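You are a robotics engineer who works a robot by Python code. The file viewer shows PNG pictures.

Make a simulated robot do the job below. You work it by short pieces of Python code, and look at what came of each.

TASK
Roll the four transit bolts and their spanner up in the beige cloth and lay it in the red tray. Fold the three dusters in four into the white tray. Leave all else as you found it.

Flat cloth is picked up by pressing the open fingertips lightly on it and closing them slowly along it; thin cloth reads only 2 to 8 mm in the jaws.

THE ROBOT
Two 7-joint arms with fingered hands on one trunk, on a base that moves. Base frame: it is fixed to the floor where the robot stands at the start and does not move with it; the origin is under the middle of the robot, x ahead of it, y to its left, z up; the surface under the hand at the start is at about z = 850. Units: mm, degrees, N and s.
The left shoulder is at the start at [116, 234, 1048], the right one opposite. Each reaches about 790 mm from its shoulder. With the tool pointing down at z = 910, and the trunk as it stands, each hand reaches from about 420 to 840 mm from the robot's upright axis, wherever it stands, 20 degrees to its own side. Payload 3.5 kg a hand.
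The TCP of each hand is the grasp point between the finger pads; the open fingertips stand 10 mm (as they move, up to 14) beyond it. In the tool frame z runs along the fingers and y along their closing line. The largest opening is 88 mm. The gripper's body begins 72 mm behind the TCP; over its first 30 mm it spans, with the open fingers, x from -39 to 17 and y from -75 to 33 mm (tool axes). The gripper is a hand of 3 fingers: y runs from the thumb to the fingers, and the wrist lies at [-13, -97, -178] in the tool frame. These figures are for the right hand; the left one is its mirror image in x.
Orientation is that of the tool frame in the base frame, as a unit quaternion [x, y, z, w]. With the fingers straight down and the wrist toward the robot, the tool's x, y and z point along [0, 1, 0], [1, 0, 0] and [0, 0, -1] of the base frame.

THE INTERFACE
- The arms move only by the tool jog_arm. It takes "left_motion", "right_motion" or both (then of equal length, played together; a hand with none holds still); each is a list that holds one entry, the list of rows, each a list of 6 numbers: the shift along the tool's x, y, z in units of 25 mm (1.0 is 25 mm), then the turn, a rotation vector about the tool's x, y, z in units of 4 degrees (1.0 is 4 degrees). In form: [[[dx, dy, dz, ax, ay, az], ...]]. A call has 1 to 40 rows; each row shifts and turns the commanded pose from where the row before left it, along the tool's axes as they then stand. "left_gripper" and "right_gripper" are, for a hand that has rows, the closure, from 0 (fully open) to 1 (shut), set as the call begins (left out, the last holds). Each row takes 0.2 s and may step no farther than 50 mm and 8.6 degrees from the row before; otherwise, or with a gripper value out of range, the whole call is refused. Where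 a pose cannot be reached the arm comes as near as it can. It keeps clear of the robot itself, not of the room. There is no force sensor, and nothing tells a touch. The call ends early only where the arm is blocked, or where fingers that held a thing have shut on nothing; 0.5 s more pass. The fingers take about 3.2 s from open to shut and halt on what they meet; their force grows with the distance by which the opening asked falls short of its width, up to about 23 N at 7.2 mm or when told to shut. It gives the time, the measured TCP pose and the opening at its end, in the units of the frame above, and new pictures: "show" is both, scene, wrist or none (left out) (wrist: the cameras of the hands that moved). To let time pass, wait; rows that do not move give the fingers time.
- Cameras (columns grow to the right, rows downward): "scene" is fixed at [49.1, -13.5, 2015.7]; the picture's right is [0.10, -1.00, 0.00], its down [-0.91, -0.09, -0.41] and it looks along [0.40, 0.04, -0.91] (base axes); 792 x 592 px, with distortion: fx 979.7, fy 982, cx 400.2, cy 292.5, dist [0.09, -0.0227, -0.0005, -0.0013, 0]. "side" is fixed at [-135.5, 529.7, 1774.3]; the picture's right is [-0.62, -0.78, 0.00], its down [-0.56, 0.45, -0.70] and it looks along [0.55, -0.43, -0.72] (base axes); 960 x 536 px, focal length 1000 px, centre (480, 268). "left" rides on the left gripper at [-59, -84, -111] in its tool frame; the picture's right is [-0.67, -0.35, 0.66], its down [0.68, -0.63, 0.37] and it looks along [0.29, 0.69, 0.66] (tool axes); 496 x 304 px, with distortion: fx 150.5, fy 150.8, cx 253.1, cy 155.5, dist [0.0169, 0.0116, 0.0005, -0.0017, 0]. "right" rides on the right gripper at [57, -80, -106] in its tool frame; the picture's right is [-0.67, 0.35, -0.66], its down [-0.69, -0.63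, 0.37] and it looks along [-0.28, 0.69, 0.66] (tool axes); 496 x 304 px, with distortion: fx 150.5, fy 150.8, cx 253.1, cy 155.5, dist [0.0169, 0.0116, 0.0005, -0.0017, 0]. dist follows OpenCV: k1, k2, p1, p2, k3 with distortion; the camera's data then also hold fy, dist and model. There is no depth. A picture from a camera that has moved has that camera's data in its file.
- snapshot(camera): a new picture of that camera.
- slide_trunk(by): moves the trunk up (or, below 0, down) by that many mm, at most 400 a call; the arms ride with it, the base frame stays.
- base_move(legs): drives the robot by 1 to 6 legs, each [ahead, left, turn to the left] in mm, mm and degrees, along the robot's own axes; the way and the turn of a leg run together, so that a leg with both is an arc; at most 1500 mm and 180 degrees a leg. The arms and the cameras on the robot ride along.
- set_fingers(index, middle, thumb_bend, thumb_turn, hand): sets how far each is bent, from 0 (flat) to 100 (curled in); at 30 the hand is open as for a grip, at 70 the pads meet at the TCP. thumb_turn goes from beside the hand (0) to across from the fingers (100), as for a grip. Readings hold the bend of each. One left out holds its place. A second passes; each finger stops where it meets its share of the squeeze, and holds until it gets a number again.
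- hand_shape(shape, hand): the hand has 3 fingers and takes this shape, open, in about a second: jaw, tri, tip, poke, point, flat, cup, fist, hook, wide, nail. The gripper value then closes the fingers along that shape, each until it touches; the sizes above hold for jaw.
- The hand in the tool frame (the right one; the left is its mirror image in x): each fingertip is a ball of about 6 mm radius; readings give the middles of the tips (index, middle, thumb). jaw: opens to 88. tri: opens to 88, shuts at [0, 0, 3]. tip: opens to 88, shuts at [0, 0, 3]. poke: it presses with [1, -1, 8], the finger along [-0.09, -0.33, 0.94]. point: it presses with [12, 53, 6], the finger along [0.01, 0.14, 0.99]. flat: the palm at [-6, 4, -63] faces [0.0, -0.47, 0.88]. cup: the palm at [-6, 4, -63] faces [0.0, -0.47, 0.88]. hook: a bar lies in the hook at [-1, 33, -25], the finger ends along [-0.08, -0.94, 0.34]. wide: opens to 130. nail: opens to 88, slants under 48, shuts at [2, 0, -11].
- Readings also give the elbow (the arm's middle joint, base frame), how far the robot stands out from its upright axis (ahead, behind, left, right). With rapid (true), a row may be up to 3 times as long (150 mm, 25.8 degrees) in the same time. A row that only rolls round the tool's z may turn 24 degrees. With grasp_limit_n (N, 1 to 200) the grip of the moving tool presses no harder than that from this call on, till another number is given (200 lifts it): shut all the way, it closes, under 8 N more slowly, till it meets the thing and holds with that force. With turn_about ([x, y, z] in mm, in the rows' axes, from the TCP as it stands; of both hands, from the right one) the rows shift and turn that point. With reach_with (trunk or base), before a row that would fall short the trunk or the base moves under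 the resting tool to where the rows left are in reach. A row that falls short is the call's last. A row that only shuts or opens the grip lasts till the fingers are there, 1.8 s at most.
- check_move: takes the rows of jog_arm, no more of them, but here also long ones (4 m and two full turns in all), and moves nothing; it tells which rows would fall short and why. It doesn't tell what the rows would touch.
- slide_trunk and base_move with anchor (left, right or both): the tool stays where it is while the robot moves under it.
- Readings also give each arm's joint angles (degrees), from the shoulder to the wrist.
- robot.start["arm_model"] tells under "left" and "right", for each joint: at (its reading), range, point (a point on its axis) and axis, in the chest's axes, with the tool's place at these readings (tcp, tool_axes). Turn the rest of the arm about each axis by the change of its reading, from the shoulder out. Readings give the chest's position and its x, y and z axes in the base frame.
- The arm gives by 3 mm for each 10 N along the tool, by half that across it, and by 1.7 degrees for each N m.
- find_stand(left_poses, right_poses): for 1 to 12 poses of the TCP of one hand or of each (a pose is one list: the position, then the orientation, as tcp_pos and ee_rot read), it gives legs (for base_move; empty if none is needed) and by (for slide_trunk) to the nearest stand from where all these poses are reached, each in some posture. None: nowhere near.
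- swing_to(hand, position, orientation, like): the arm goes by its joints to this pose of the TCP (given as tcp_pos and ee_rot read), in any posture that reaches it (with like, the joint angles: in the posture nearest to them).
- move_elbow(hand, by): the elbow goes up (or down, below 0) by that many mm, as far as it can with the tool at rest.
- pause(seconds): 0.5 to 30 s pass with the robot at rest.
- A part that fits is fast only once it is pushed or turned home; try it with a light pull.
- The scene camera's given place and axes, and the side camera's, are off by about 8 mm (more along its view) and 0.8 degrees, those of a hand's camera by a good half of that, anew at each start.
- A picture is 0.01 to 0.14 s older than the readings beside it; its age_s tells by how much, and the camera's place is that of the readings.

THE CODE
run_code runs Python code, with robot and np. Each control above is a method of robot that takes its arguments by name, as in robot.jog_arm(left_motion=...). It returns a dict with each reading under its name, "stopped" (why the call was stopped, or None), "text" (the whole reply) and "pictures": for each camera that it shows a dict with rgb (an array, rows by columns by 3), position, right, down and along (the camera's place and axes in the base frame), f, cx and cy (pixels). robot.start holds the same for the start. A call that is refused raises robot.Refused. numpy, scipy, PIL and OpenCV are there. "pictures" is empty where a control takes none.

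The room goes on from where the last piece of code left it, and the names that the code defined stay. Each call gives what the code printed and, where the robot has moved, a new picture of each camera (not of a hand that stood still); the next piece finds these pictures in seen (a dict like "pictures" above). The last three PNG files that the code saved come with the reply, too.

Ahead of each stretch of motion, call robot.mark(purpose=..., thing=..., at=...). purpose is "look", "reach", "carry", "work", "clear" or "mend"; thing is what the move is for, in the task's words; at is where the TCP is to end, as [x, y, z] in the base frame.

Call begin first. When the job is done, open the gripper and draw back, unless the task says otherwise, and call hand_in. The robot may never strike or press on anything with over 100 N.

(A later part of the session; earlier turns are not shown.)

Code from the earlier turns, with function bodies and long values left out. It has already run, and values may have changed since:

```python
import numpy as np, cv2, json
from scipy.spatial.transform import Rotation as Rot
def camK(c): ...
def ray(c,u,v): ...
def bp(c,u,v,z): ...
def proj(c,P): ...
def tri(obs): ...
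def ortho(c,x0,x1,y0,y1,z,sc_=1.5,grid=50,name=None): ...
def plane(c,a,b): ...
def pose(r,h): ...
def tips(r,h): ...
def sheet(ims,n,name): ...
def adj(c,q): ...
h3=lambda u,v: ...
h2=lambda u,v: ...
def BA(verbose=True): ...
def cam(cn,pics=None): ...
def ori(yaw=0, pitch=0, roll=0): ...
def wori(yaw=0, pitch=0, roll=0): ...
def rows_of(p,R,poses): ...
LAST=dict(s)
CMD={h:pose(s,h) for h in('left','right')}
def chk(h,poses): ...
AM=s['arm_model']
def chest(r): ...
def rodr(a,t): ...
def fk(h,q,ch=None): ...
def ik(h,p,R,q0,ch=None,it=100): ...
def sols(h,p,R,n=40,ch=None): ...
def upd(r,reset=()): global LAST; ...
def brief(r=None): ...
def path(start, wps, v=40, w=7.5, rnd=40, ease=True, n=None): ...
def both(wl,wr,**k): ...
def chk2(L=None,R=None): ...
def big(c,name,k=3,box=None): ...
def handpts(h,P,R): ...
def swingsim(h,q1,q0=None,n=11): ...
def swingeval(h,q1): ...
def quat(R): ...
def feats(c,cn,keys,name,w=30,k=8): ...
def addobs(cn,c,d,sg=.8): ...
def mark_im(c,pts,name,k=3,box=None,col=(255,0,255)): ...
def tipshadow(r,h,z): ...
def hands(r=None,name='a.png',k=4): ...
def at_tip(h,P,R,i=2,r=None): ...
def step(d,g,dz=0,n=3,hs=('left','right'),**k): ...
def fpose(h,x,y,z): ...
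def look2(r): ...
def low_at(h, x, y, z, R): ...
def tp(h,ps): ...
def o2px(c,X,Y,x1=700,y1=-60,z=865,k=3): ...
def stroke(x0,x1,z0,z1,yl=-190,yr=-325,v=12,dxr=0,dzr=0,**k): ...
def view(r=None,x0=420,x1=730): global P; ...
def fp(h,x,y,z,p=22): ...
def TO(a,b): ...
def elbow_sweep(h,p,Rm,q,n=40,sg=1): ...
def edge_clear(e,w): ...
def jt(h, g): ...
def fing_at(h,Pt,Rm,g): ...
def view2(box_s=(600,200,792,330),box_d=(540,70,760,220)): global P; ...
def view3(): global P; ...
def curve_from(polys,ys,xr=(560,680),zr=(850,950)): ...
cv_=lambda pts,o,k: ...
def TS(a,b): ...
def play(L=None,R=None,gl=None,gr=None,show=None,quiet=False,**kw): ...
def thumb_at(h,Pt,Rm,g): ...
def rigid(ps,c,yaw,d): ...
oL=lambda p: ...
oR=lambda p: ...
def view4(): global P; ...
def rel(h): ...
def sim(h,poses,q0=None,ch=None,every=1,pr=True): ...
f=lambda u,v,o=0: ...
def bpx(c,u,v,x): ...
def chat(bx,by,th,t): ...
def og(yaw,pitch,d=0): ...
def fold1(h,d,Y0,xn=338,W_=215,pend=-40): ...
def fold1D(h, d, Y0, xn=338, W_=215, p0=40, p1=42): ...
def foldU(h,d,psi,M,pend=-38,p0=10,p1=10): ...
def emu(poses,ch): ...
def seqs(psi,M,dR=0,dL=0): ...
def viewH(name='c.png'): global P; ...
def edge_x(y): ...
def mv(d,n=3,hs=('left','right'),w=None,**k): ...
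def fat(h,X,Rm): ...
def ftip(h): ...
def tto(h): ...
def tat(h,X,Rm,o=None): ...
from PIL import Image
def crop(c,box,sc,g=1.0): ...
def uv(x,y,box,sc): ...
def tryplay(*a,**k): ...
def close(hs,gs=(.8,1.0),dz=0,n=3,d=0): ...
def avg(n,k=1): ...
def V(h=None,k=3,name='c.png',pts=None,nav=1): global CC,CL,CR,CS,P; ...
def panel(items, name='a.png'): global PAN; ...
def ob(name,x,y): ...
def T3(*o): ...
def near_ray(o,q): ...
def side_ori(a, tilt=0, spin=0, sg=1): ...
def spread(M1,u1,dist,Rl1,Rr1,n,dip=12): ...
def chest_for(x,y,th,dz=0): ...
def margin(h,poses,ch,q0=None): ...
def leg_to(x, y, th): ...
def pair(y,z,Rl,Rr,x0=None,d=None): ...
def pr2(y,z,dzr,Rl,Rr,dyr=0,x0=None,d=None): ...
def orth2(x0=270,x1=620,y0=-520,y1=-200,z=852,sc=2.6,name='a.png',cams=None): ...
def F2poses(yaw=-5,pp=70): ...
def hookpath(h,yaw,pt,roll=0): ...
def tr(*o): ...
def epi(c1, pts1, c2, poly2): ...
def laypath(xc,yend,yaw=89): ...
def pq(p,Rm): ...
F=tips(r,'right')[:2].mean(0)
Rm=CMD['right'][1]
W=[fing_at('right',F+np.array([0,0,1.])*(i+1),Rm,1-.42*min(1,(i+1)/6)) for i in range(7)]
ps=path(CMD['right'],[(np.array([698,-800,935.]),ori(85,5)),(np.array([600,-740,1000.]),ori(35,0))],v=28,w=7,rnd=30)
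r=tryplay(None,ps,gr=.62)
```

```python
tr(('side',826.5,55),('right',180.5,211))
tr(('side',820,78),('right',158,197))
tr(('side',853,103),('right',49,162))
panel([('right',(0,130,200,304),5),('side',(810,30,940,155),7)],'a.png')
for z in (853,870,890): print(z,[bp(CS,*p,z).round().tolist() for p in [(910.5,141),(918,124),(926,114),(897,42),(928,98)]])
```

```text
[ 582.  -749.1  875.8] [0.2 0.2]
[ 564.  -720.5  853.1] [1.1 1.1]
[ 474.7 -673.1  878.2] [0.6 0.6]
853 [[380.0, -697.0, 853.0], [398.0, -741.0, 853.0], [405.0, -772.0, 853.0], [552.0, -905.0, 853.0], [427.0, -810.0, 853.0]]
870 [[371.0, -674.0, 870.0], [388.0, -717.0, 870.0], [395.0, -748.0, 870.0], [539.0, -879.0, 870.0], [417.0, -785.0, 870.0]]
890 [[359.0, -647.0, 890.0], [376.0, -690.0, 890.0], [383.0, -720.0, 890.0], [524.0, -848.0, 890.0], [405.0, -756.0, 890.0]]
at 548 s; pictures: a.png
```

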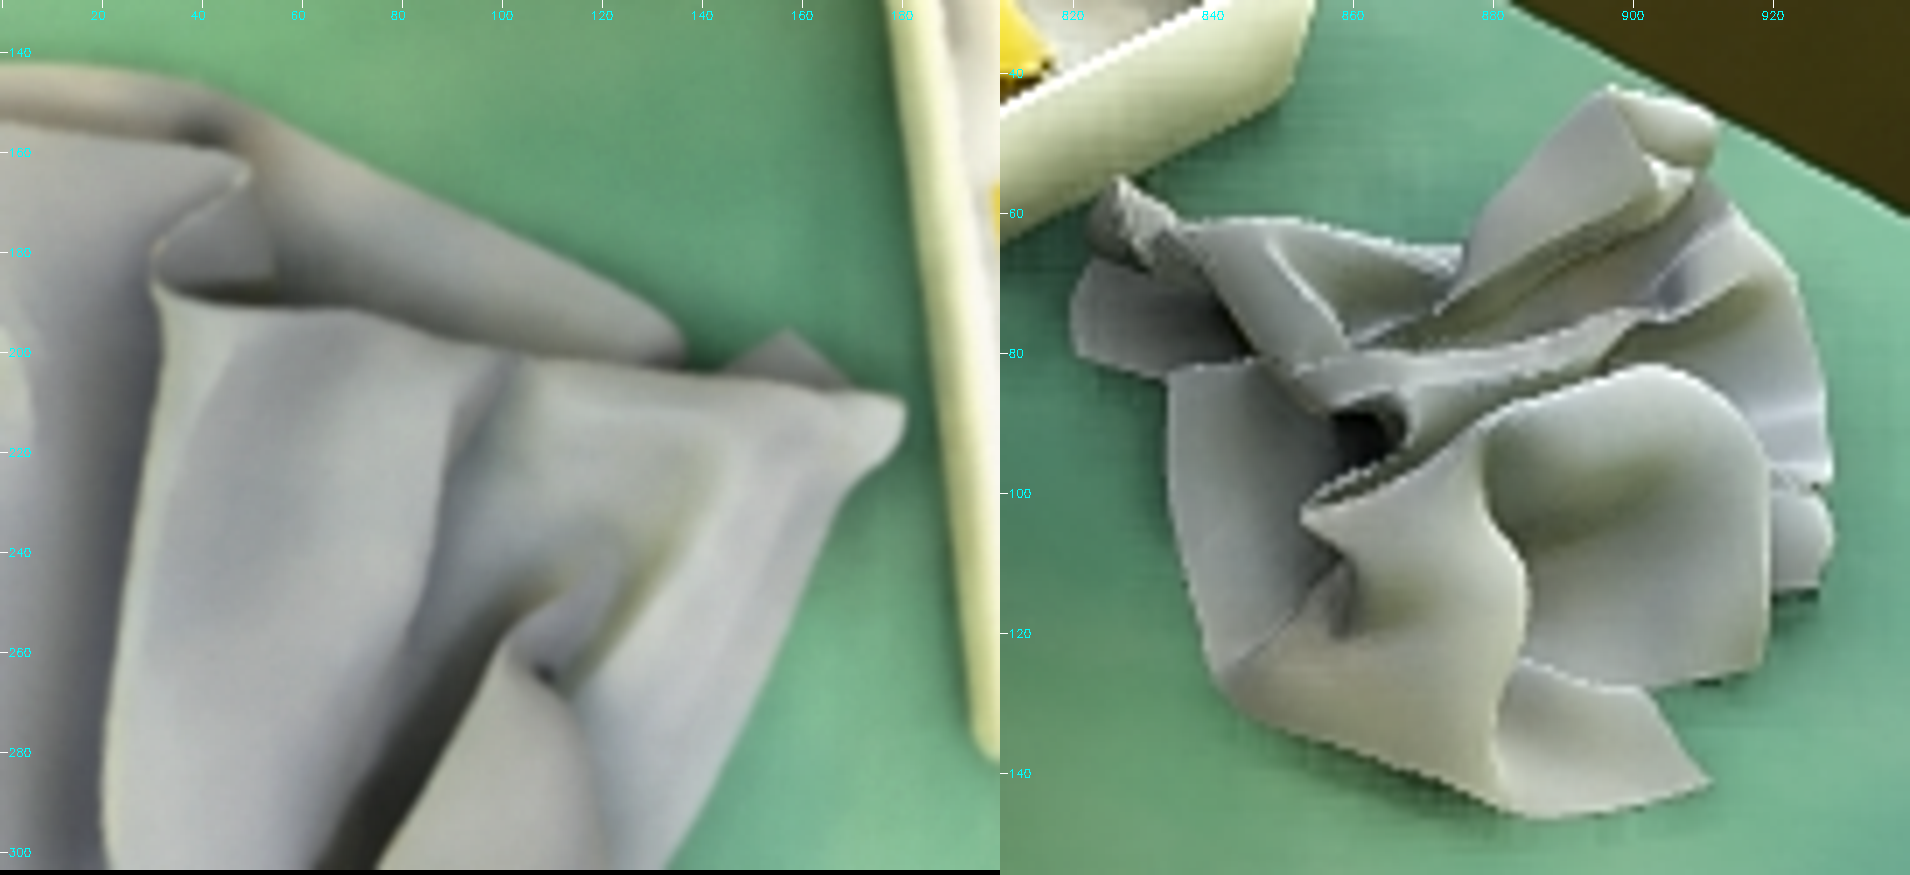

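```python
robot.mark(purpose='reach',thing='grey duster',at=[390,-700,870])
lg=leg_to(-165,-570,12); print(lg)
r=upd(robot.base_move(legs=[lg]),reset=('left','right')); brief()
tp=np.array([400,-700,985.]); tR=ori(10,0)
for q0 in ([105,69,-69,96,110,-60,29],[90,50,-60,90,90,-90,60]):
    q,e=ik('right',tp,tR,q0); print(q.round(),e,fk('right',q)[2][3].round())
q1=ik('right',tp,tR,[105,69,-69,96,110,-60,29])[0]; q0=np.array(LAST['right_joint angles'])
for u in np.linspace(0,1,9):
    Pp,Rr,pts,_=fk('right',q0+(q1-q0)*u); print(round(u,2),Pp.round(),'el',pts[3].round(),'wr',pts[5].round())
```

```text
[-144.1138961177155, 68.92556386145246, -7.5]
t 550.9 stopped None base [-162.2, -574.5, 12.1] chest [-108.1, -560.6, 1044.3]
  left [ 406.2 -222.6 1009.3] err [0. 0. 0.] 0.0 w 32.8 q [80, 75, -39, 97, 110, -68, 21] el [32.0, -48.0, 1060.0]
  right [ 431.7 -800.9  991.4] err [0. 0. 0.] 0.0 w 33.5 q [156, 16, 133, 109, -68, -82, -82] el [180.0, -666.0, 1277.0]
[115.  89. -81. 123. 103. -86.  91.] 1.1819029151245439e-06 [ 187. -990. 1156.]
[ 92.  85. -53. 123. 105. -99.  94.] 0.00019301646753226 [ 203. -992. 1110.]
0.0 [ 428. -803.  995.] el [ 181. -667. 1277.] wr [ 353. -871. 1171.]
0.12 [ 421. -996. 1095.] el [ 203. -720. 1276.] wr [ 262. -995. 1221.]
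0.25 [  308. -1151.  1240.] el [ 216. -769. 1270.] wr [  139. -1045.  1279.]
0.38 [  144. -1166.  1415.] el [ 221. -812. 1260.] wr [   33. -1013.  1341.]
0.5 [   50. -1013.  1560.] el [ 223. -849. 1246.] wr [ -14. -919. 1392.]
0.62 [ 106. -785. 1593.] el [ 223. -884. 1229.] wr [  16. -804. 1412.]
0.75 [ 267. -625. 1468.] el [ 219. -918. 1207.] wr [ 109. -716. 1380.]
0.88 [ 400. -609. 1231.] el [ 208. -953. 1182.] wr [ 224. -689. 1293.]
1.0 [ 400. -700.  985.] el [ 187. -990. 1156.] wr [ 307. -729. 1163.]
at 551 s; pictures: scene, right, left, side
```

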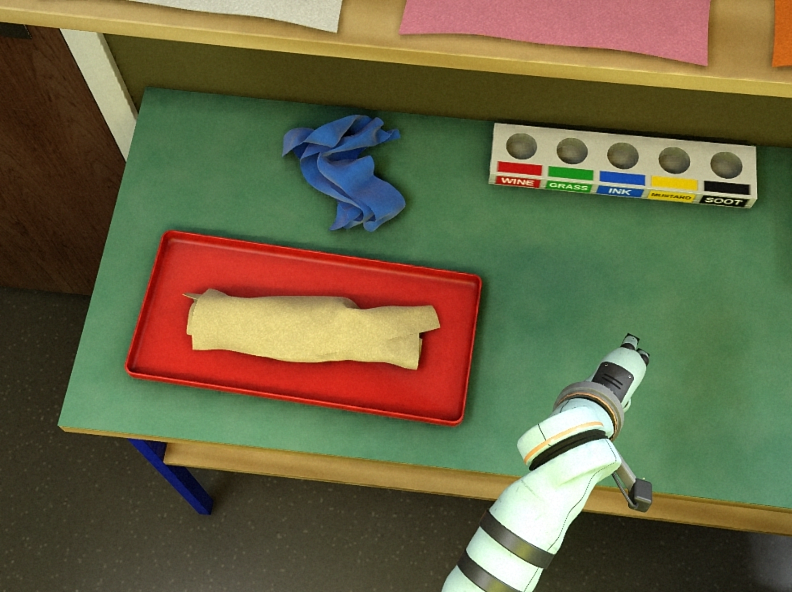

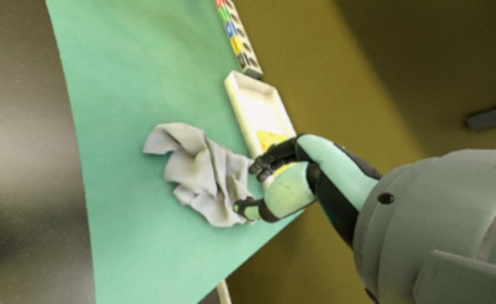

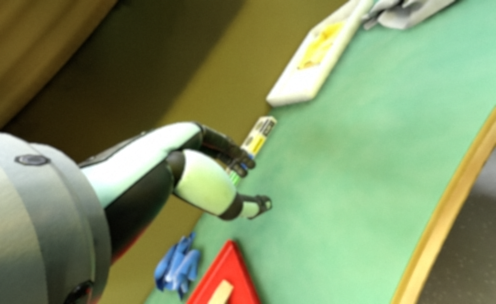

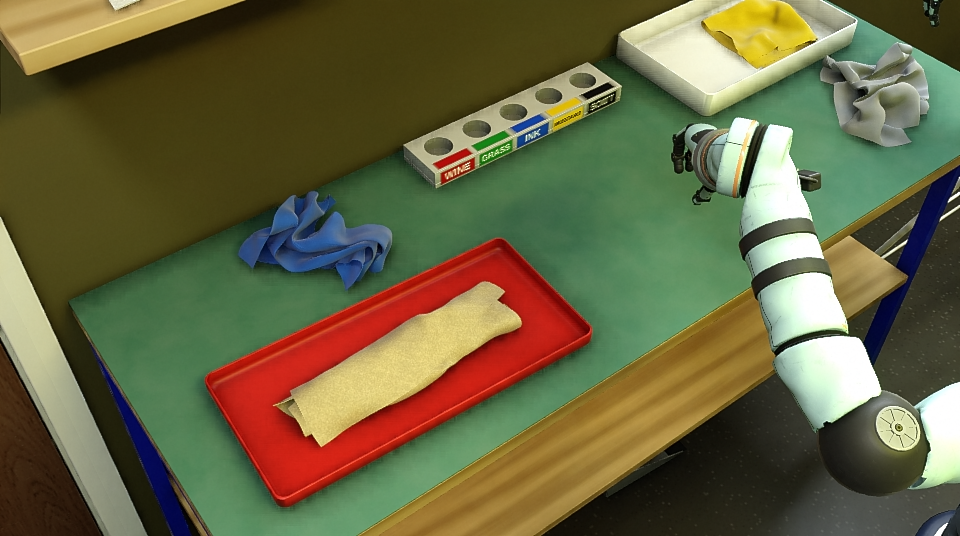

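```python
def nullpath(h,p,Rm,q0,sg,n=120,st=4,ch=None):
    lo,hi=np.array(AM[h]['range']).T; q=np.array(q0,float); q=ik(h,p,Rm,q,ch)[0]; prev=None; out=[]
    for i in range(n):
        P_,Rr,pts,axs=fk(h,q,ch); J=np.vstack([np.cross(axs,P_-pts).T/200,axs.T]); v=np.linalg.svd(J)[2][-1]
        if prev is None: v=v*sg*np.sign(v[2])
        elif v@prev<0: v=-v
        prev=v; qn=q+v*st
        if (qn<lo).any() or (qn>hi).any(): break
        q,e=ik(h,p,Rm,qn,ch); out.append((q.copy(),fk(h,q,ch)[2][3]))
    return out
p,Rm=CMD['right']
for sg in (1,-1):
    o=nullpath('right',p,Rm,LAST['right_joint angles'],sg); print(sg,len(o))
    for a in o[::8]+o[-1:]: print(a[0].round(),a[1].round())
```

```text
1 9
[156.  17. 135. 108. -70. -80. -83.] [ 180. -672. 1280.]
[165.  29. 146. 108. -88. -61. -86.] [ 155. -729. 1317.]
[165.  29. 146. 108. -88. -61. -86.] [ 155. -729. 1317.]
-1 38
[154.  14. 132. 108. -65. -85. -81.] [ 186. -661. 1268.]
[ 143.    6.  120.  109.  -49. -103.  -72.] [ 210. -627. 1216.]
[ 133.    1.  109.  109.  -32. -121.  -60.] [ 229. -611. 1163.]
[ 123.   -1.   98.  109.  -14. -137.  -46.] [ 244. -610. 1116.]
[ 115.   -2.   89.  109.    5. -153.  -29.] [ 254. -616. 1079.]
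[ 112.   -1.   85.  109.   18. -163.  -18.] [ 257. -620. 1063.]
at 551 s; pictures: none, as the robot has not moved
```

```python
V(False,nav=6)
panel([('right',(130,110,270,240),7),('side',(810,30,940,155),7)],'a.png')
Image.fromarray(np.hstack([ortho(c,340,620,-920,-620,858,sc_=3,grid=20) for c in (CR,CS)])).save('b.png')
```

```text
at 551 s; pictures: a.png, b.png
```

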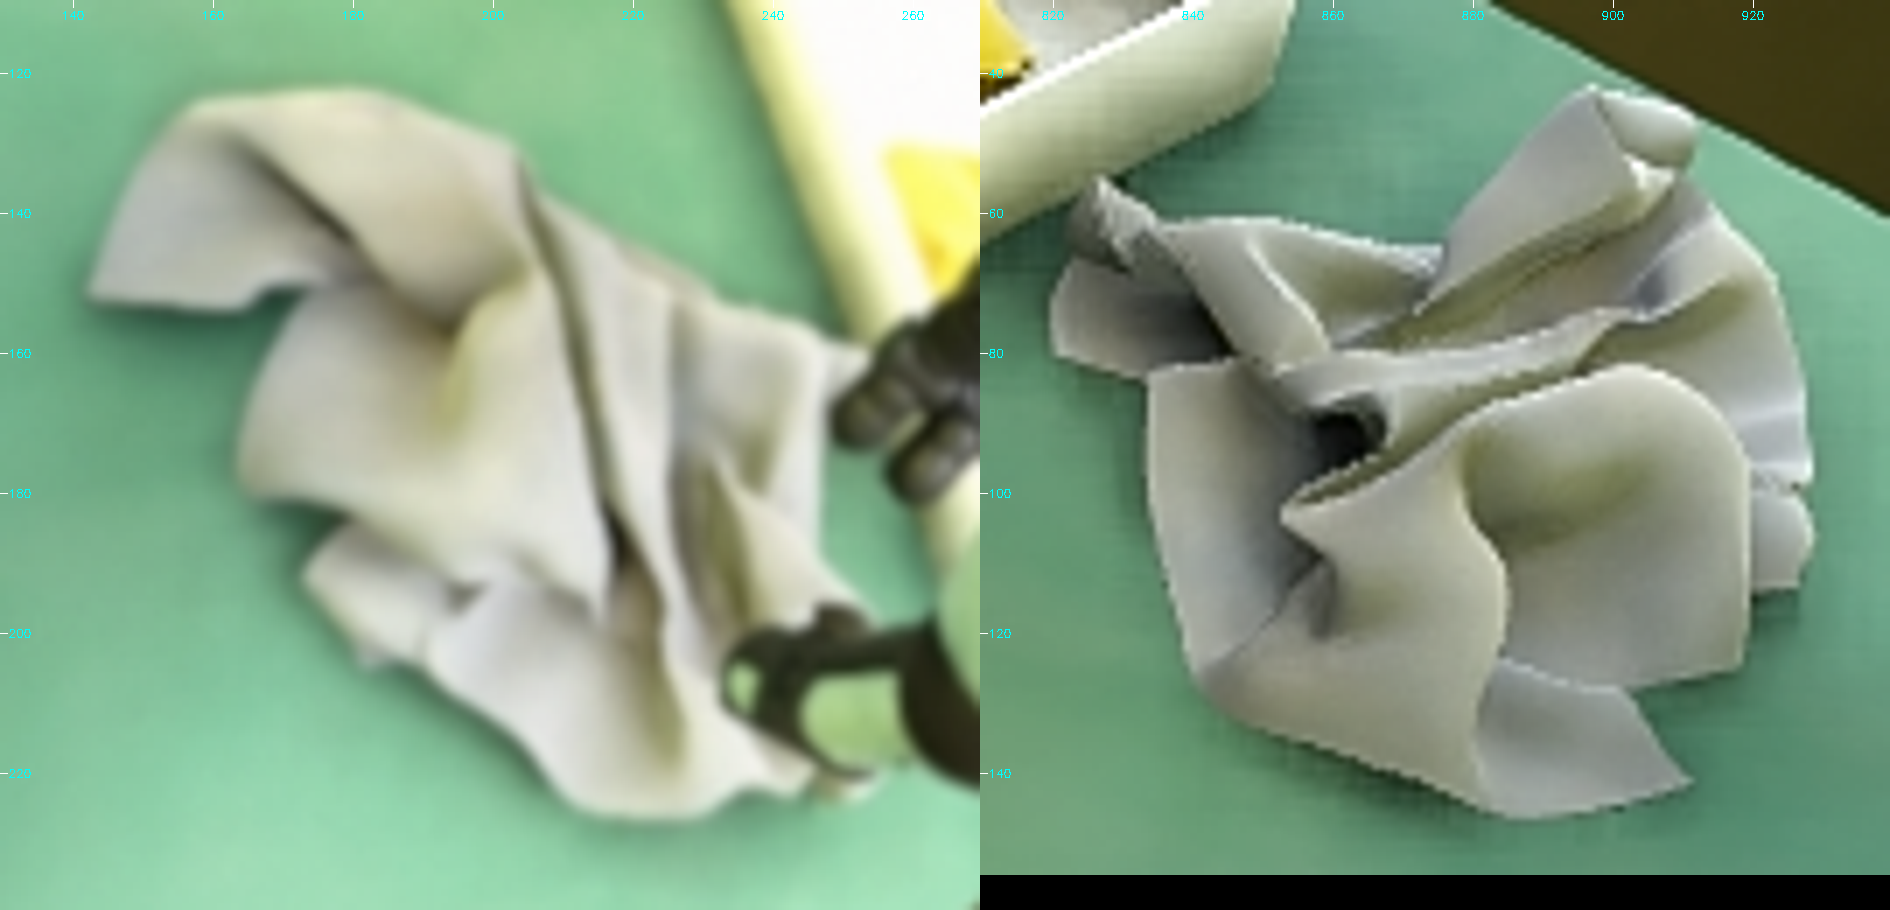

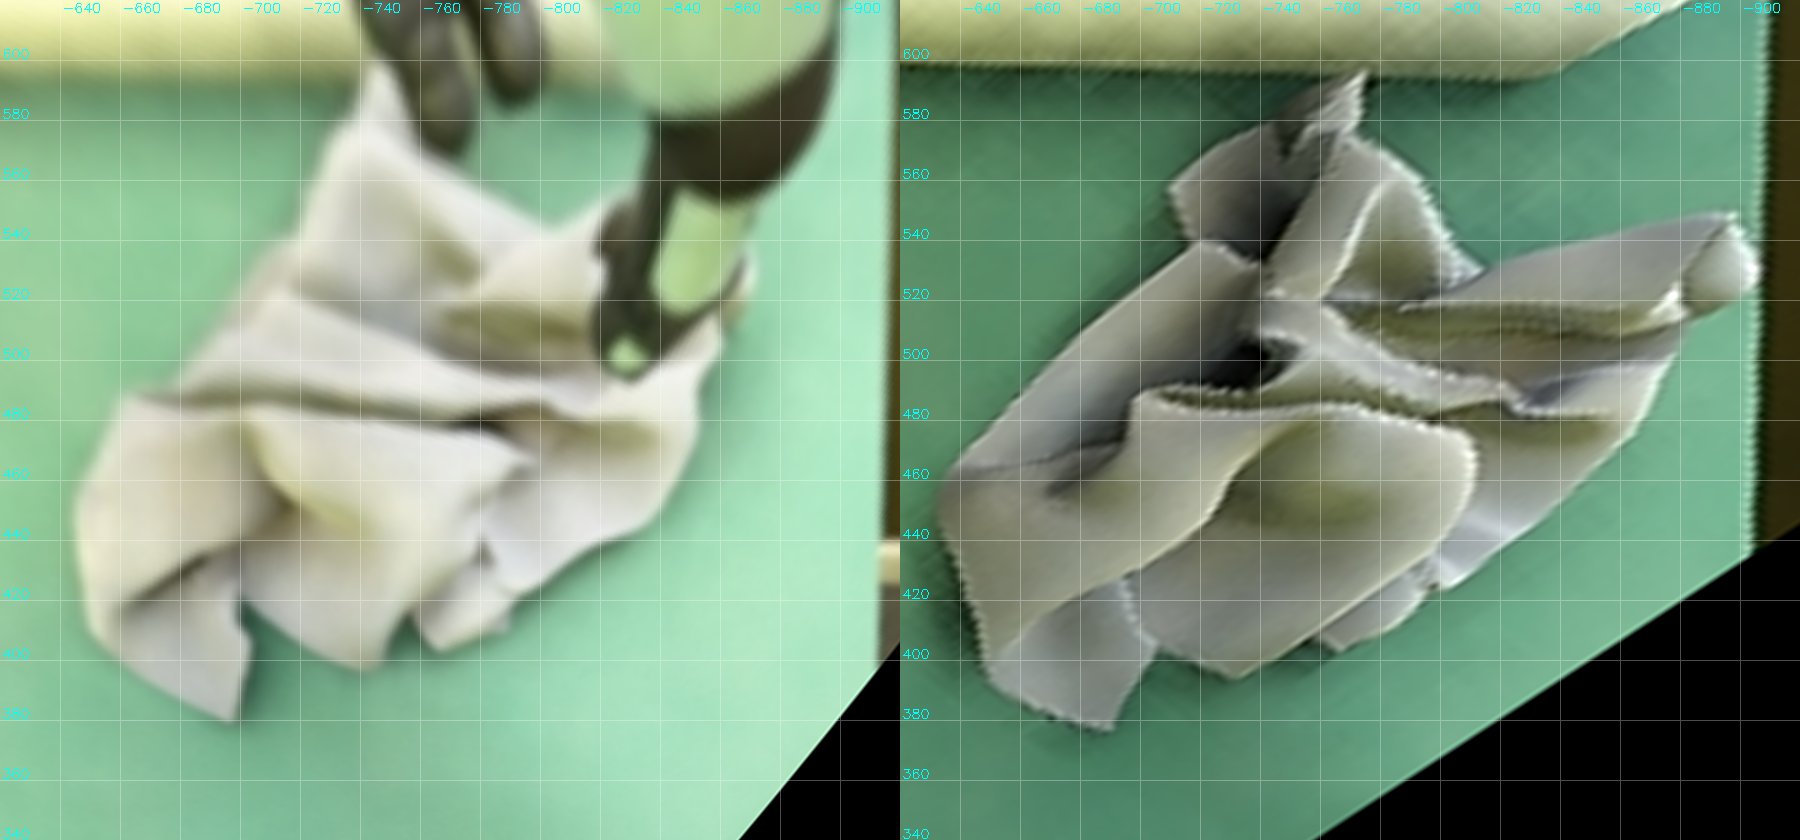

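```python
gd=.08; Rd=ori(60,3)
tp,tR=thumb_at('right',(408,-680,985),Rd,gd)
q1,e=ik('right',tp,tR,[92,70,-50,110,105,-90,50]); print(q1.round(),e,fk('right',q1)[2][3].round())
try:
    r=upd(robot.swing_to(hand='right',position=[float(x) for x in tp],orientation=[float(x) for x in Rot.from_matrix(tR).as_quat()],like=[float(x) for x in q1]),reset=('right',)); brief()
except robot.Refused as e: print('refused',e)
```

```text
[ 84.  74. -42. 103. 119. -82.  26.] 0.0001449508299529905 [ 238. -962. 1065.]
refused it found no way there; nothing moved
at 551 s; pictures: scene, side
```

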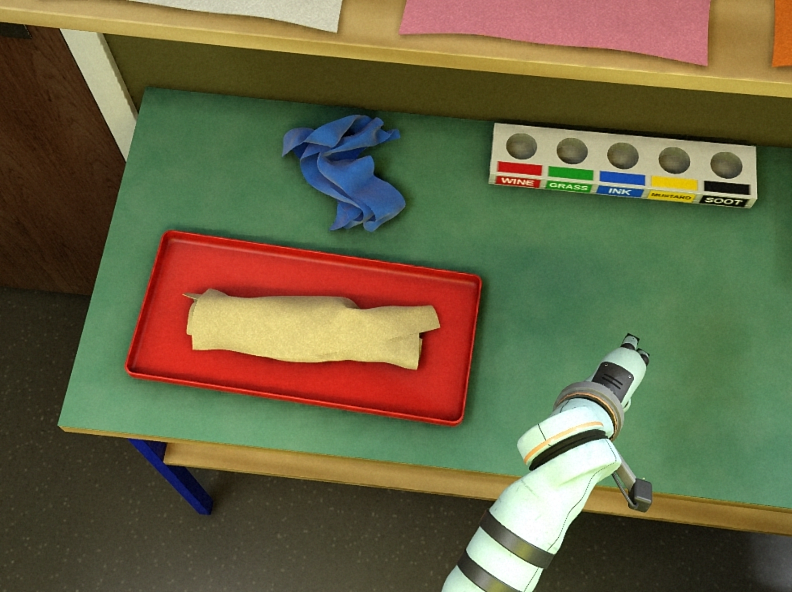

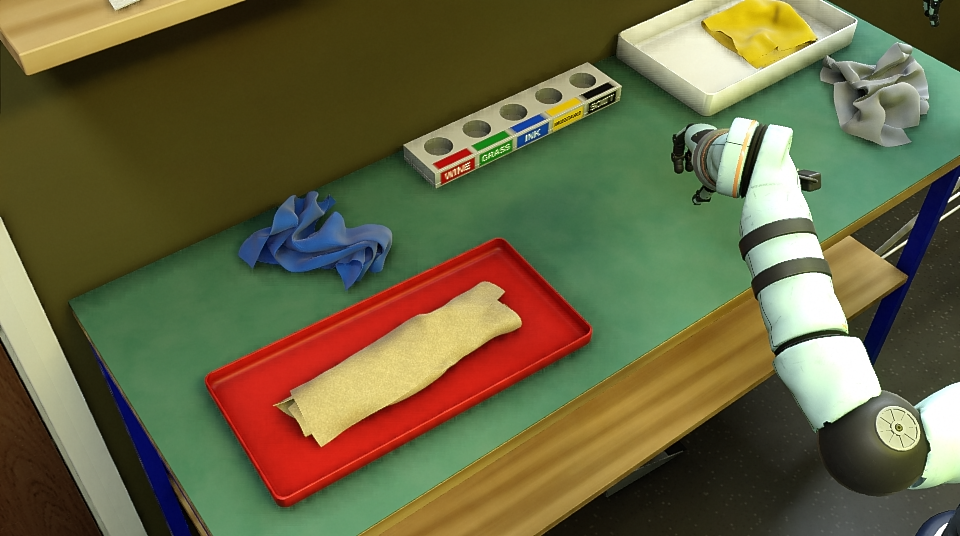

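```python
q0=np.array(LAST['right_joint angles']); lo,hi=np.array(AM['right']['range']).T
cp,cR=chest(LAST)
def segcost(qa,qb,n=9):
    Pa=fk('right',qa)[0]; Pb=fk('right',qb)[0]; dev=0; sink=0; elz=1e9; body=1e9; out=[]
    for u in np.linspace(0,1,n):
        Pp,Rr,pts,_=fk('right',qa+(qb-qa)*u); d=Pb-Pa; t=np.clip((Pp-Pa)@d/max(d@d,1),0,1)
        dev=max(dev,np.linalg.norm(Pp-Pa-t*d)); sink=max(sink,min(Pa[2],Pb[2])-Pp[2]); out.append((Pp,pts[3],pts[5]))
    return dev,sink,out
from scipy.optimize import minimize
def cost(qm):
    c=0
    for qa,qb in((q0,qm),(qm,q1)):
        dev,sink,out=segcost(qa,qb,7); c+=dev+3*max(0,sink-10)
        for Pp,el,wr in out:
            c+=.1*np.linalg.norm(Pp-np.array([440,-720,1030]))/7*4+max(0,960-Pp[2])+max(0,970-el[2])*(el[0]>230)+max(0,wr[2]-1250)+max(0,Pp[0]-540)
    c+=5*np.maximum(0,np.maximum(lo+6-qm,qm-hi+6)).sum()
    return c
best=None
for s in ([100,10,50,100,55,-150,0],[100,20,40,90,70,-140,10]):
    rs=minimize(cost,np.array(s,float),method='Nelder-Mead',options=dict(maxfev=900,initial_simplex=np.array(s,float)+np.vstack([np.zeros(7),np.eye(7)*15])))
    print(rs.fun,rs.x.round())
    if best is None or rs.fun<best.fun: best=rs
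qm=best.x
for qa,qb in((q0,qm),(qm,q1)):
    dev,sink,out=segcost(qa,qb,7); print('dev',dev,'sink',sink)
    for a in out: print('  ',[x.round().tolist() for x in a])
```

```text
349.44416136459307 [  89.  -17.   31.  104.   24. -158.   42.]
358.76945721338456 [  59.   54.   44.   98.   73. -158.   49.]
dev 100.60077357516992 sink 0
   [[428.0, -803.0, 995.0], [181.0, -667.0, 1277.0], [353.0, -871.0, 1171.0]]
   [[439.0, -849.0, 1018.0], [212.0, -646.0, 1230.0], [343.0, -898.0, 1190.0]]
   [[452.0, -861.0, 1054.0], [233.0, -627.0, 1176.0], [338.0, -891.0, 1219.0]]
   [[465.0, -832.0, 1084.0], [244.0, -611.0, 1119.0], [341.0, -852.0, 1243.0]]
   [[472.0, -769.0, 1091.0], [242.0, -597.0, 1061.0], [347.0, -786.0, 1250.0]]
   [[465.0, -689.0, 1069.0], [228.0, -586.0, 1003.0], [349.0, -704.0, 1235.0]]
   [[439.0, -605.0, 1024.0], [201.0, -576.0, 950.0], [338.0, -618.0, 1199.0]]
dev 133.95366470727436 sink 0
   [[439.0, -605.0, 1024.0], [201.0, -576.0, 950.0], [338.0, -618.0, 1199.0]]
   [[477.0, -595.0, 1101.0], [248.0, -633.0, 958.0], [328.0, -634.0, 1234.0]]
   [[483.0, -573.0, 1146.0], [280.0, -698.0, 972.0], [322.0, -639.0, 1250.0]]
   [[475.0, -553.0, 1142.0], [295.0, -767.0, 990.0], [326.0, -642.0, 1247.0]]
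   [[464.0, -555.0, 1097.0], [293.0, -837.0, 1012.0], [342.0, -653.0, 1227.0]]
   [[449.0, -586.0, 1039.0], [273.0, -903.0, 1037.0], [366.0, -683.0, 1197.0]]
   [[431.0, -640.0, 990.0], [238.0, -962.0, 1065.0], [389.0, -738.0, 1162.0]]
at 551 s; pictures: none, as the robot has not moved
```

```python
qm=np.array([62,50,44,98,72,-156,46.])
okk=True
for qa,qb in((q0,qm),(qm,q1)):
    dev,sink,out=segcost(qa,qb,7); print('dev',dev,'sink',sink)
    for a in out: print('  ',[x.round().tolist() for x in a])
```

```text
dev 70.51315562679575 sink 6.03366019809539
   [[428.0, -803.0, 995.0], [181.0, -667.0, 1277.0], [353.0, -871.0, 1171.0]]
   [[448.0, -907.0, 989.0], [241.0, -702.0, 1223.0], [333.0, -963.0, 1146.0]]
   [[444.0, -1013.0, 1011.0], [280.0, -745.0, 1161.0], [295.0, -1031.0, 1147.0]]
   [[427.0, -1084.0, 1056.0], [298.0, -792.0, 1096.0], [262.0, -1066.0, 1173.0]]
   [[419.0, -1103.0, 1097.0], [294.0, -841.0, 1035.0], [253.0, -1067.0, 1207.0]]
   [[428.0, -1084.0, 1100.0], [272.0, -889.0, 982.0], [275.0, -1041.0, 1226.0]]
   [[439.0, -1054.0, 1051.0], [236.0, -935.0, 942.0], [321.0, -1003.0, 1208.0]]
dev 116.63562736524543 sink 0
   [[439.0, -1054.0, 1051.0], [236.0, -935.0, 942.0], [321.0, -1003.0, 1208.0]]
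   [[483.0, -963.0, 1099.0], [243.0, -938.0, 967.0], [337.0, -939.0, 1238.0]]
   [[502.0, -867.0, 1117.0], [247.0, -941.0, 990.0], [350.0, -878.0, 1251.0]]
   [[500.0, -780.0, 1108.0], [249.0, -944.0, 1012.0], [360.0, -823.0, 1248.0]]
   [[484.0, -712.0, 1076.0], [247.0, -949.0, 1032.0], [370.0, -780.0, 1230.0]]
   [[458.0, -665.0, 1034.0], [244.0, -955.0, 1049.0], [380.0, -751.0, 1200.0]]
   [[431.0, -640.0, 990.0], [238.0, -962.0, 1065.0], [389.0, -738.0, 1162.0]]
at 551 s; pictures: none, as the robot has not moved
```

```python
qm=np.array([85,8,35,102,42,-156,40.])
mx=0
for qa,qb in((q0,qm),(qm,q1)):
    dev,sink,out=segcost(qa,qb,7); print('dev',dev,'sink',sink)
    for a in out: print('  ',[x.round().tolist() for x in a])
def swing(h,p,Rm,like):
    r=upd(robot.swing_to(hand=h,position=[float(x) for x in p],orientation=[float(x) for x in Rot.from_matrix(Rm).as_quat()],like=[float(x) for x in like]),reset=(h,)); brief(); return r
```

```text
dev 155.20498670944892 sink 0
   [[428.0, -803.0, 995.0], [181.0, -667.0, 1277.0], [353.0, -871.0, 1171.0]]
   [[445.0, -869.0, 1015.0], [220.0, -666.0, 1233.0], [339.0, -922.0, 1180.0]]
   [[459.0, -912.0, 1054.0], [251.0, -668.0, 1183.0], [326.0, -944.0, 1204.0]]
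   [[471.0, -918.0, 1094.0], [272.0, -671.0, 1129.0], [323.0, -934.0, 1232.0]]
   [[486.0, -885.0, 1116.0], [283.0, -676.0, 1072.0], [334.0, -896.0, 1250.0]]
   [[498.0, -825.0, 1102.0], [283.0, -682.0, 1012.0], [355.0, -834.0, 1245.0]]
   [[501.0, -756.0, 1048.0], [271.0, -691.0, 952.0], [378.0, -760.0, 1210.0]]
dev 146.59539075803514 sink 0
   [[501.0, -756.0, 1048.0], [271.0, -691.0, 952.0], [378.0, -760.0, 1210.0]]
   [[516.0, -721.0, 1122.0], [287.0, -737.0, 969.0], [358.0, -746.0, 1247.0]]
   [[510.0, -674.0, 1157.0], [294.0, -785.0, 986.0], [345.0, -725.0, 1263.0]]
   [[495.0, -631.0, 1147.0], [293.0, -832.0, 1005.0], [344.0, -706.0, 1258.0]]
   [[476.0, -609.0, 1102.0], [283.0, -878.0, 1025.0], [353.0, -698.0, 1237.0]]
   [[454.0, -613.0, 1044.0], [264.0, -922.0, 1045.0], [371.0, -707.0, 1203.0]]
   [[431.0, -640.0, 990.0], [238.0, -962.0, 1065.0], [389.0, -738.0, 1162.0]]
at 551 s; pictures: none, as the robot has not moved
```

```python
robot.mark(purpose='mend',thing='right arm posture, for the grey duster',at=[431,-640,990])
pm,Rm_,_,_=fk('right',qm)
try:
    swing('right',pm,Rm_,qm)
    swing('right',tp,tR,q1)
except robot.Refused as e: print('refused',e)
V('right',nav=2)
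```

```text
t 554.5 stopped None base [-162.1, -574.5, 12.1] chest [-107.9, -561.2, 1044.3]
  left [ 406.  -223.3 1010. ] err [-0.2 -0.7  0.7] 0.1 w 32.8 q [81, 76, -40, 97, 110, -67, 21] el [32.0, -48.0, 1061.0]
  right [ 500.7 -756.7 1048.2] err [0. 0. 0.] 0.0 w 33.5 q [77, 66, -18, 102, 96, -126, 81] el [248.0, -948.0, 1033.0]
t 555.9 stopped None base [-162.1, -574.5, 12.1] chest [-107.8, -561.1, 1044.1]
  left [ 406.1 -223.3 1009.8] err [-0.1 -0.7  0.5] 0.1 w 32.8 q [81, 76, -40, 97, 110, -67, 21] el [32.0, -48.0, 1061.0]
  right [ 430.9 -640.1  990.3] err [0. 0. 0.] 0.0 w 33.5 q [84, 74, -42, 104, 119, -82, 27] el [236.0, -964.0, 1067.0]
at 556 s; pictures: scene, right, side, c.png
```

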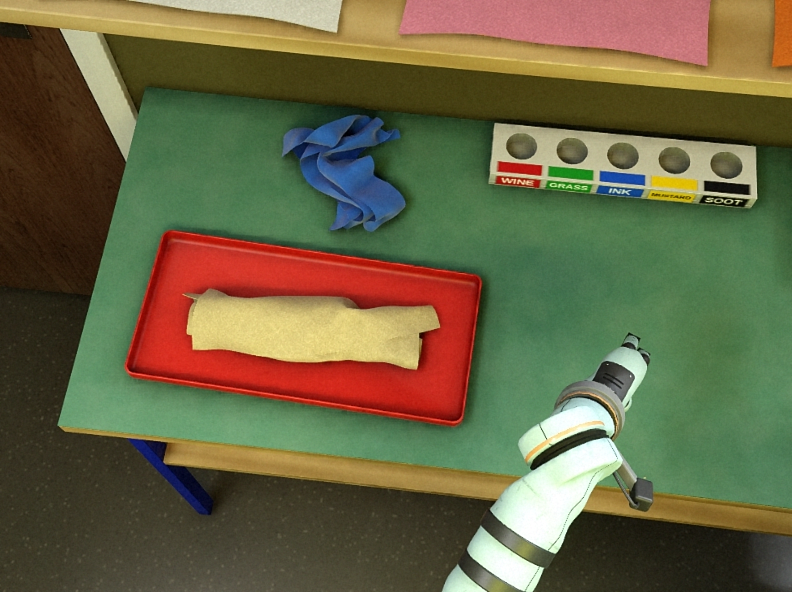

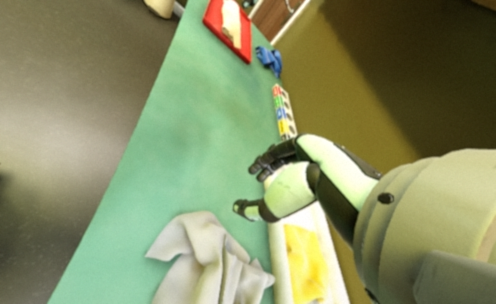

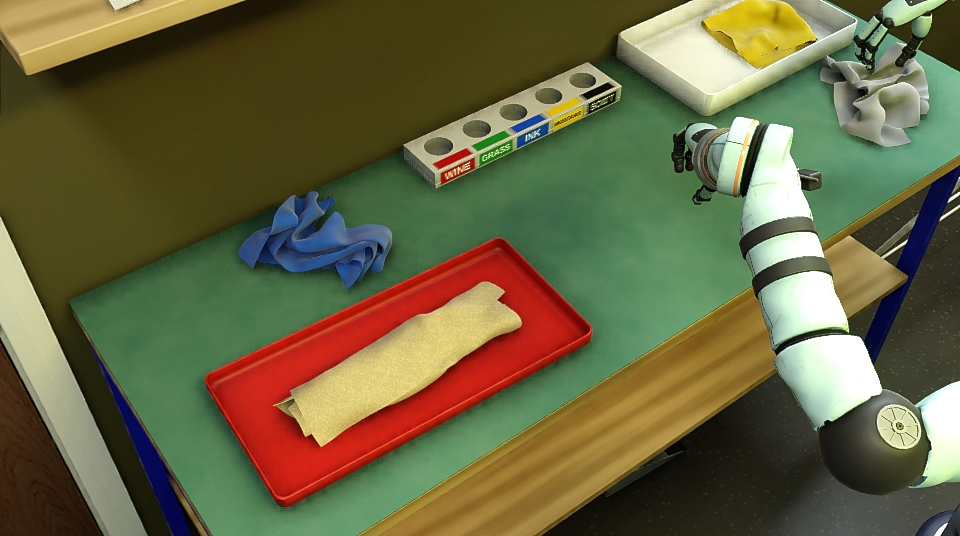

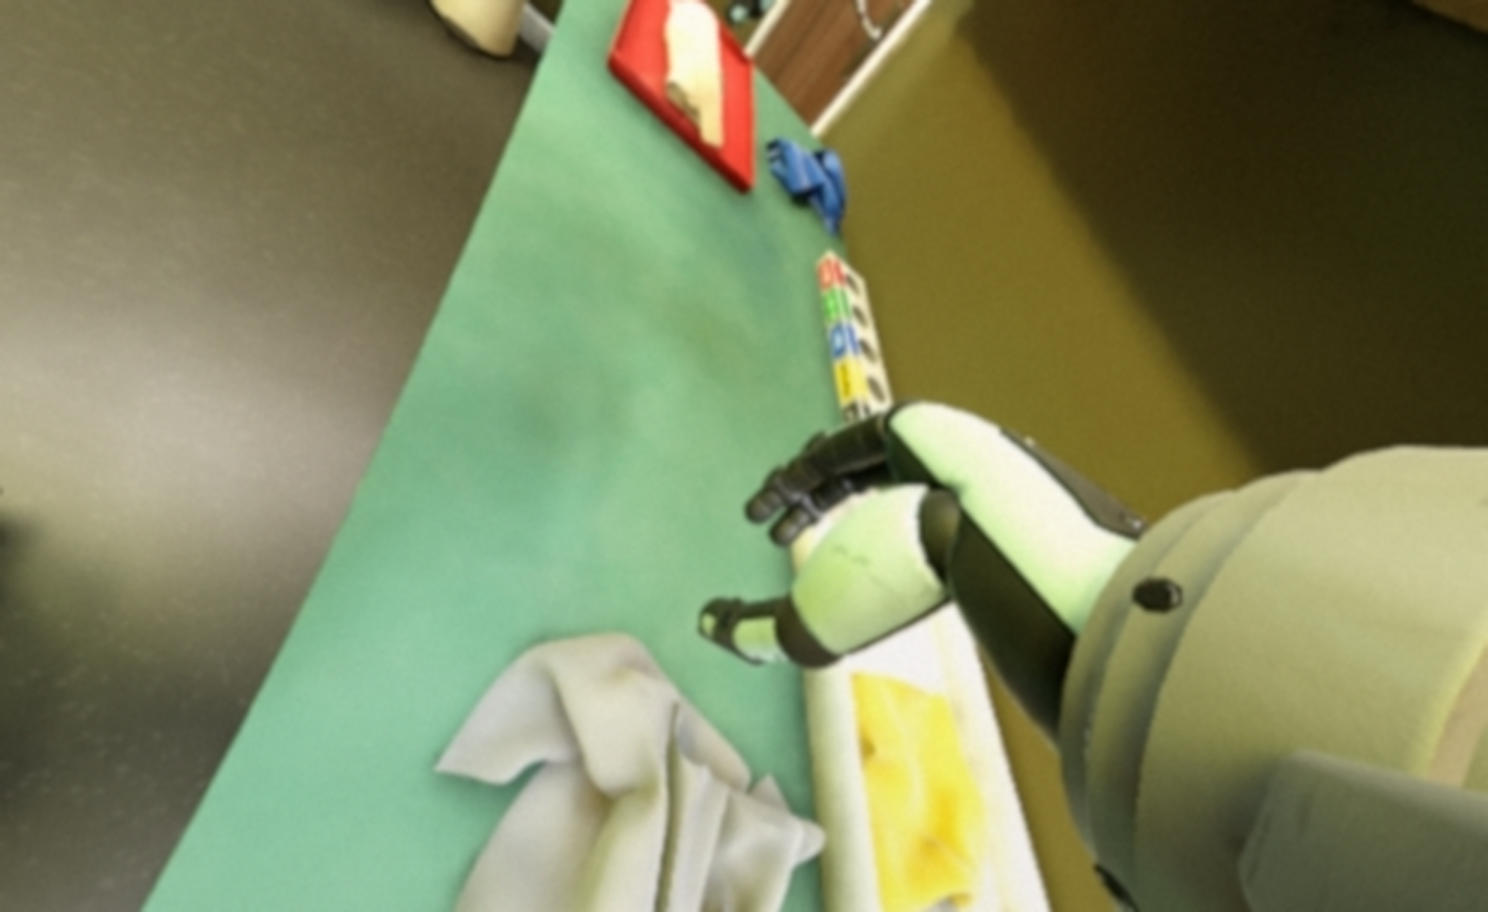

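```python
tr(('side',910.5,141),('right',145.5,256)); tr(('side',901.5,128),('right',169,261))
robot.mark(purpose='work',thing='grey duster',at=[345,-640,858])
Tp=np.array([405,-682,0.])
ps=path(CMD['right'],[thumb_at('right',Tp+[0,0,875],Rd,gd),thumb_at('right',Tp+[0,0,860],Rd,gd)],v=15,rnd=8)
r=tryplay(None,ps,gr=gd,quiet=True); print(tips(r,'right').round(1),r['right_bend'])
r=mv([0,0,-6],2,hs=('right',),quiet=True)
r=mv([-30,3,0],4,hs=('right',),quiet=True)
V('right',nav=2)
```

```text
[ 379.3 -695.   854.2] [0.2 0.2]
[ 403.7 -703.4  860. ] [0.6 0.6]
[[ 446.9 -600.5  862.2]
 [ 459.1 -606.1  864.3]
 [ 405.1 -682.4  860.7]] [33.0, 33.0, 33.0, 98.0]
right [[446.5, -599.6, 858.6], [458.7, -605.2, 860.8], [405.6, -682.9, 856.1]] [33.0, 33.0, 32.0, 98.0]
right [[417.6, -597.8, 858.5], [429.7, -603.4, 860.8], [375.8, -680.5, 855.6]] [33.0, 33.0, 36.0, 98.0]
at 560 s; pictures: scene, right, side, c.png
```

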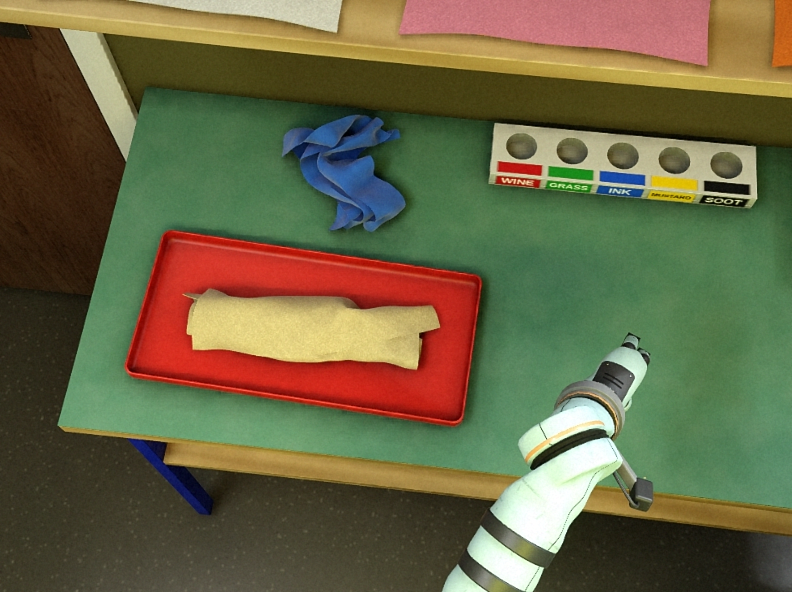

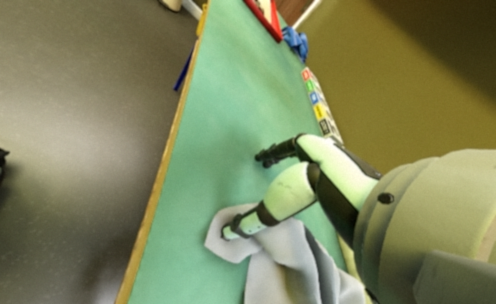

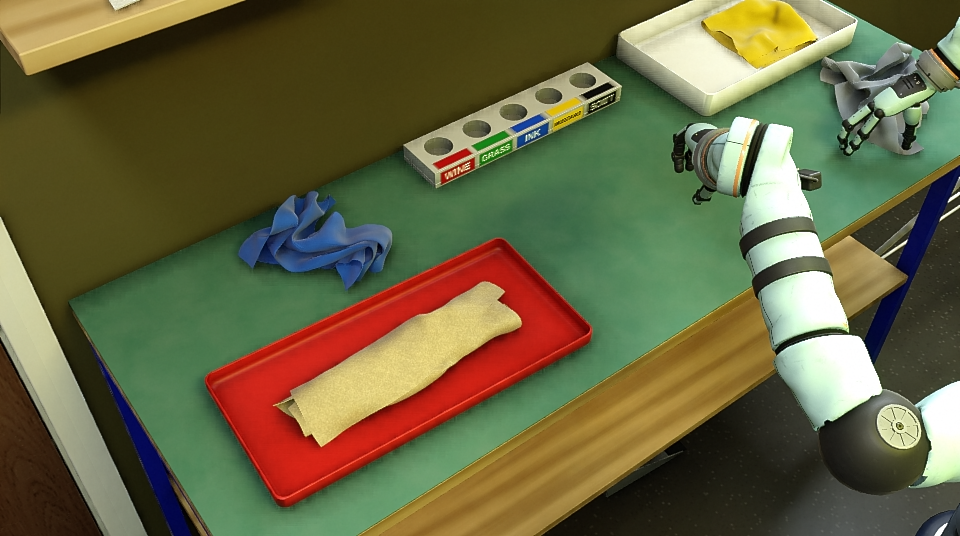

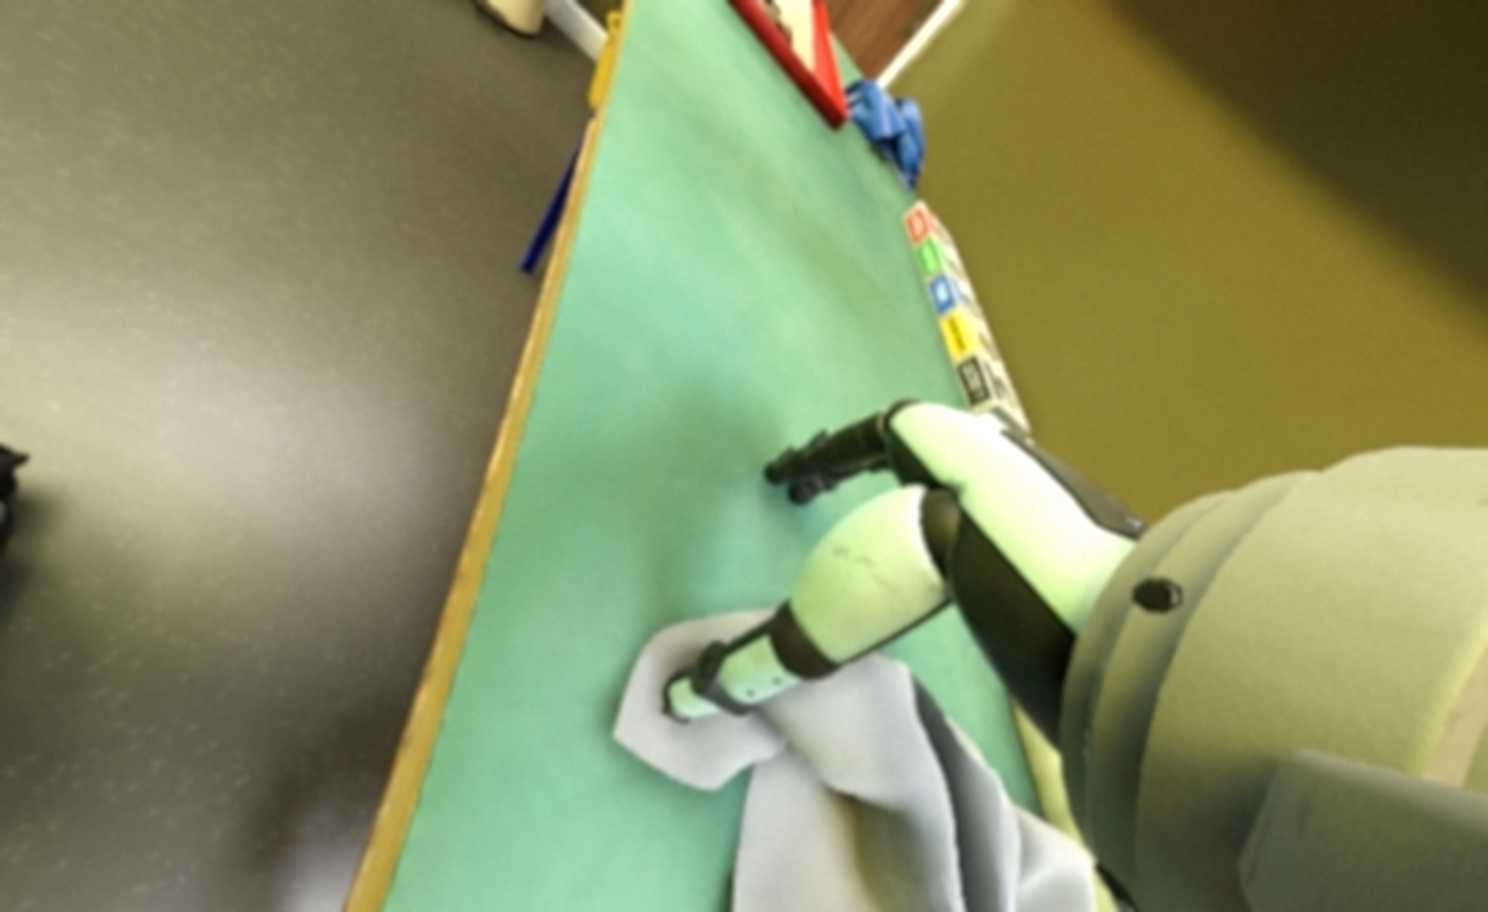

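```python
print(bp(CR,205,245,853).round(1),bp(CR,237,263,856).round(1),bp(CR,219,210,853).round(1),'edge',bp(CR,143,260,850).round(1),bp(CR,157,200,850).round(1))
r=mv([-50,6,0],6,hs=('right',),w=[.12,.32,.54,.76,.93,1],quiet=True)
V('right',nav=2)
```

```text
[ 356.9 -688.3  853. ] [ 383.9 -702.1  856. ] [ 367.  -663.2  853. ] edge [ 320.8 -692.9  850. ] [ 319.7 -659.   850. ]
right [[367.4, -592.1, 858.6], [379.5, -597.6, 860.8], [326.9, -669.7, 857.1]] [33.0, 33.0, 39.0, 98.0]
at 563 s; pictures: scene, right, side, c.png
```

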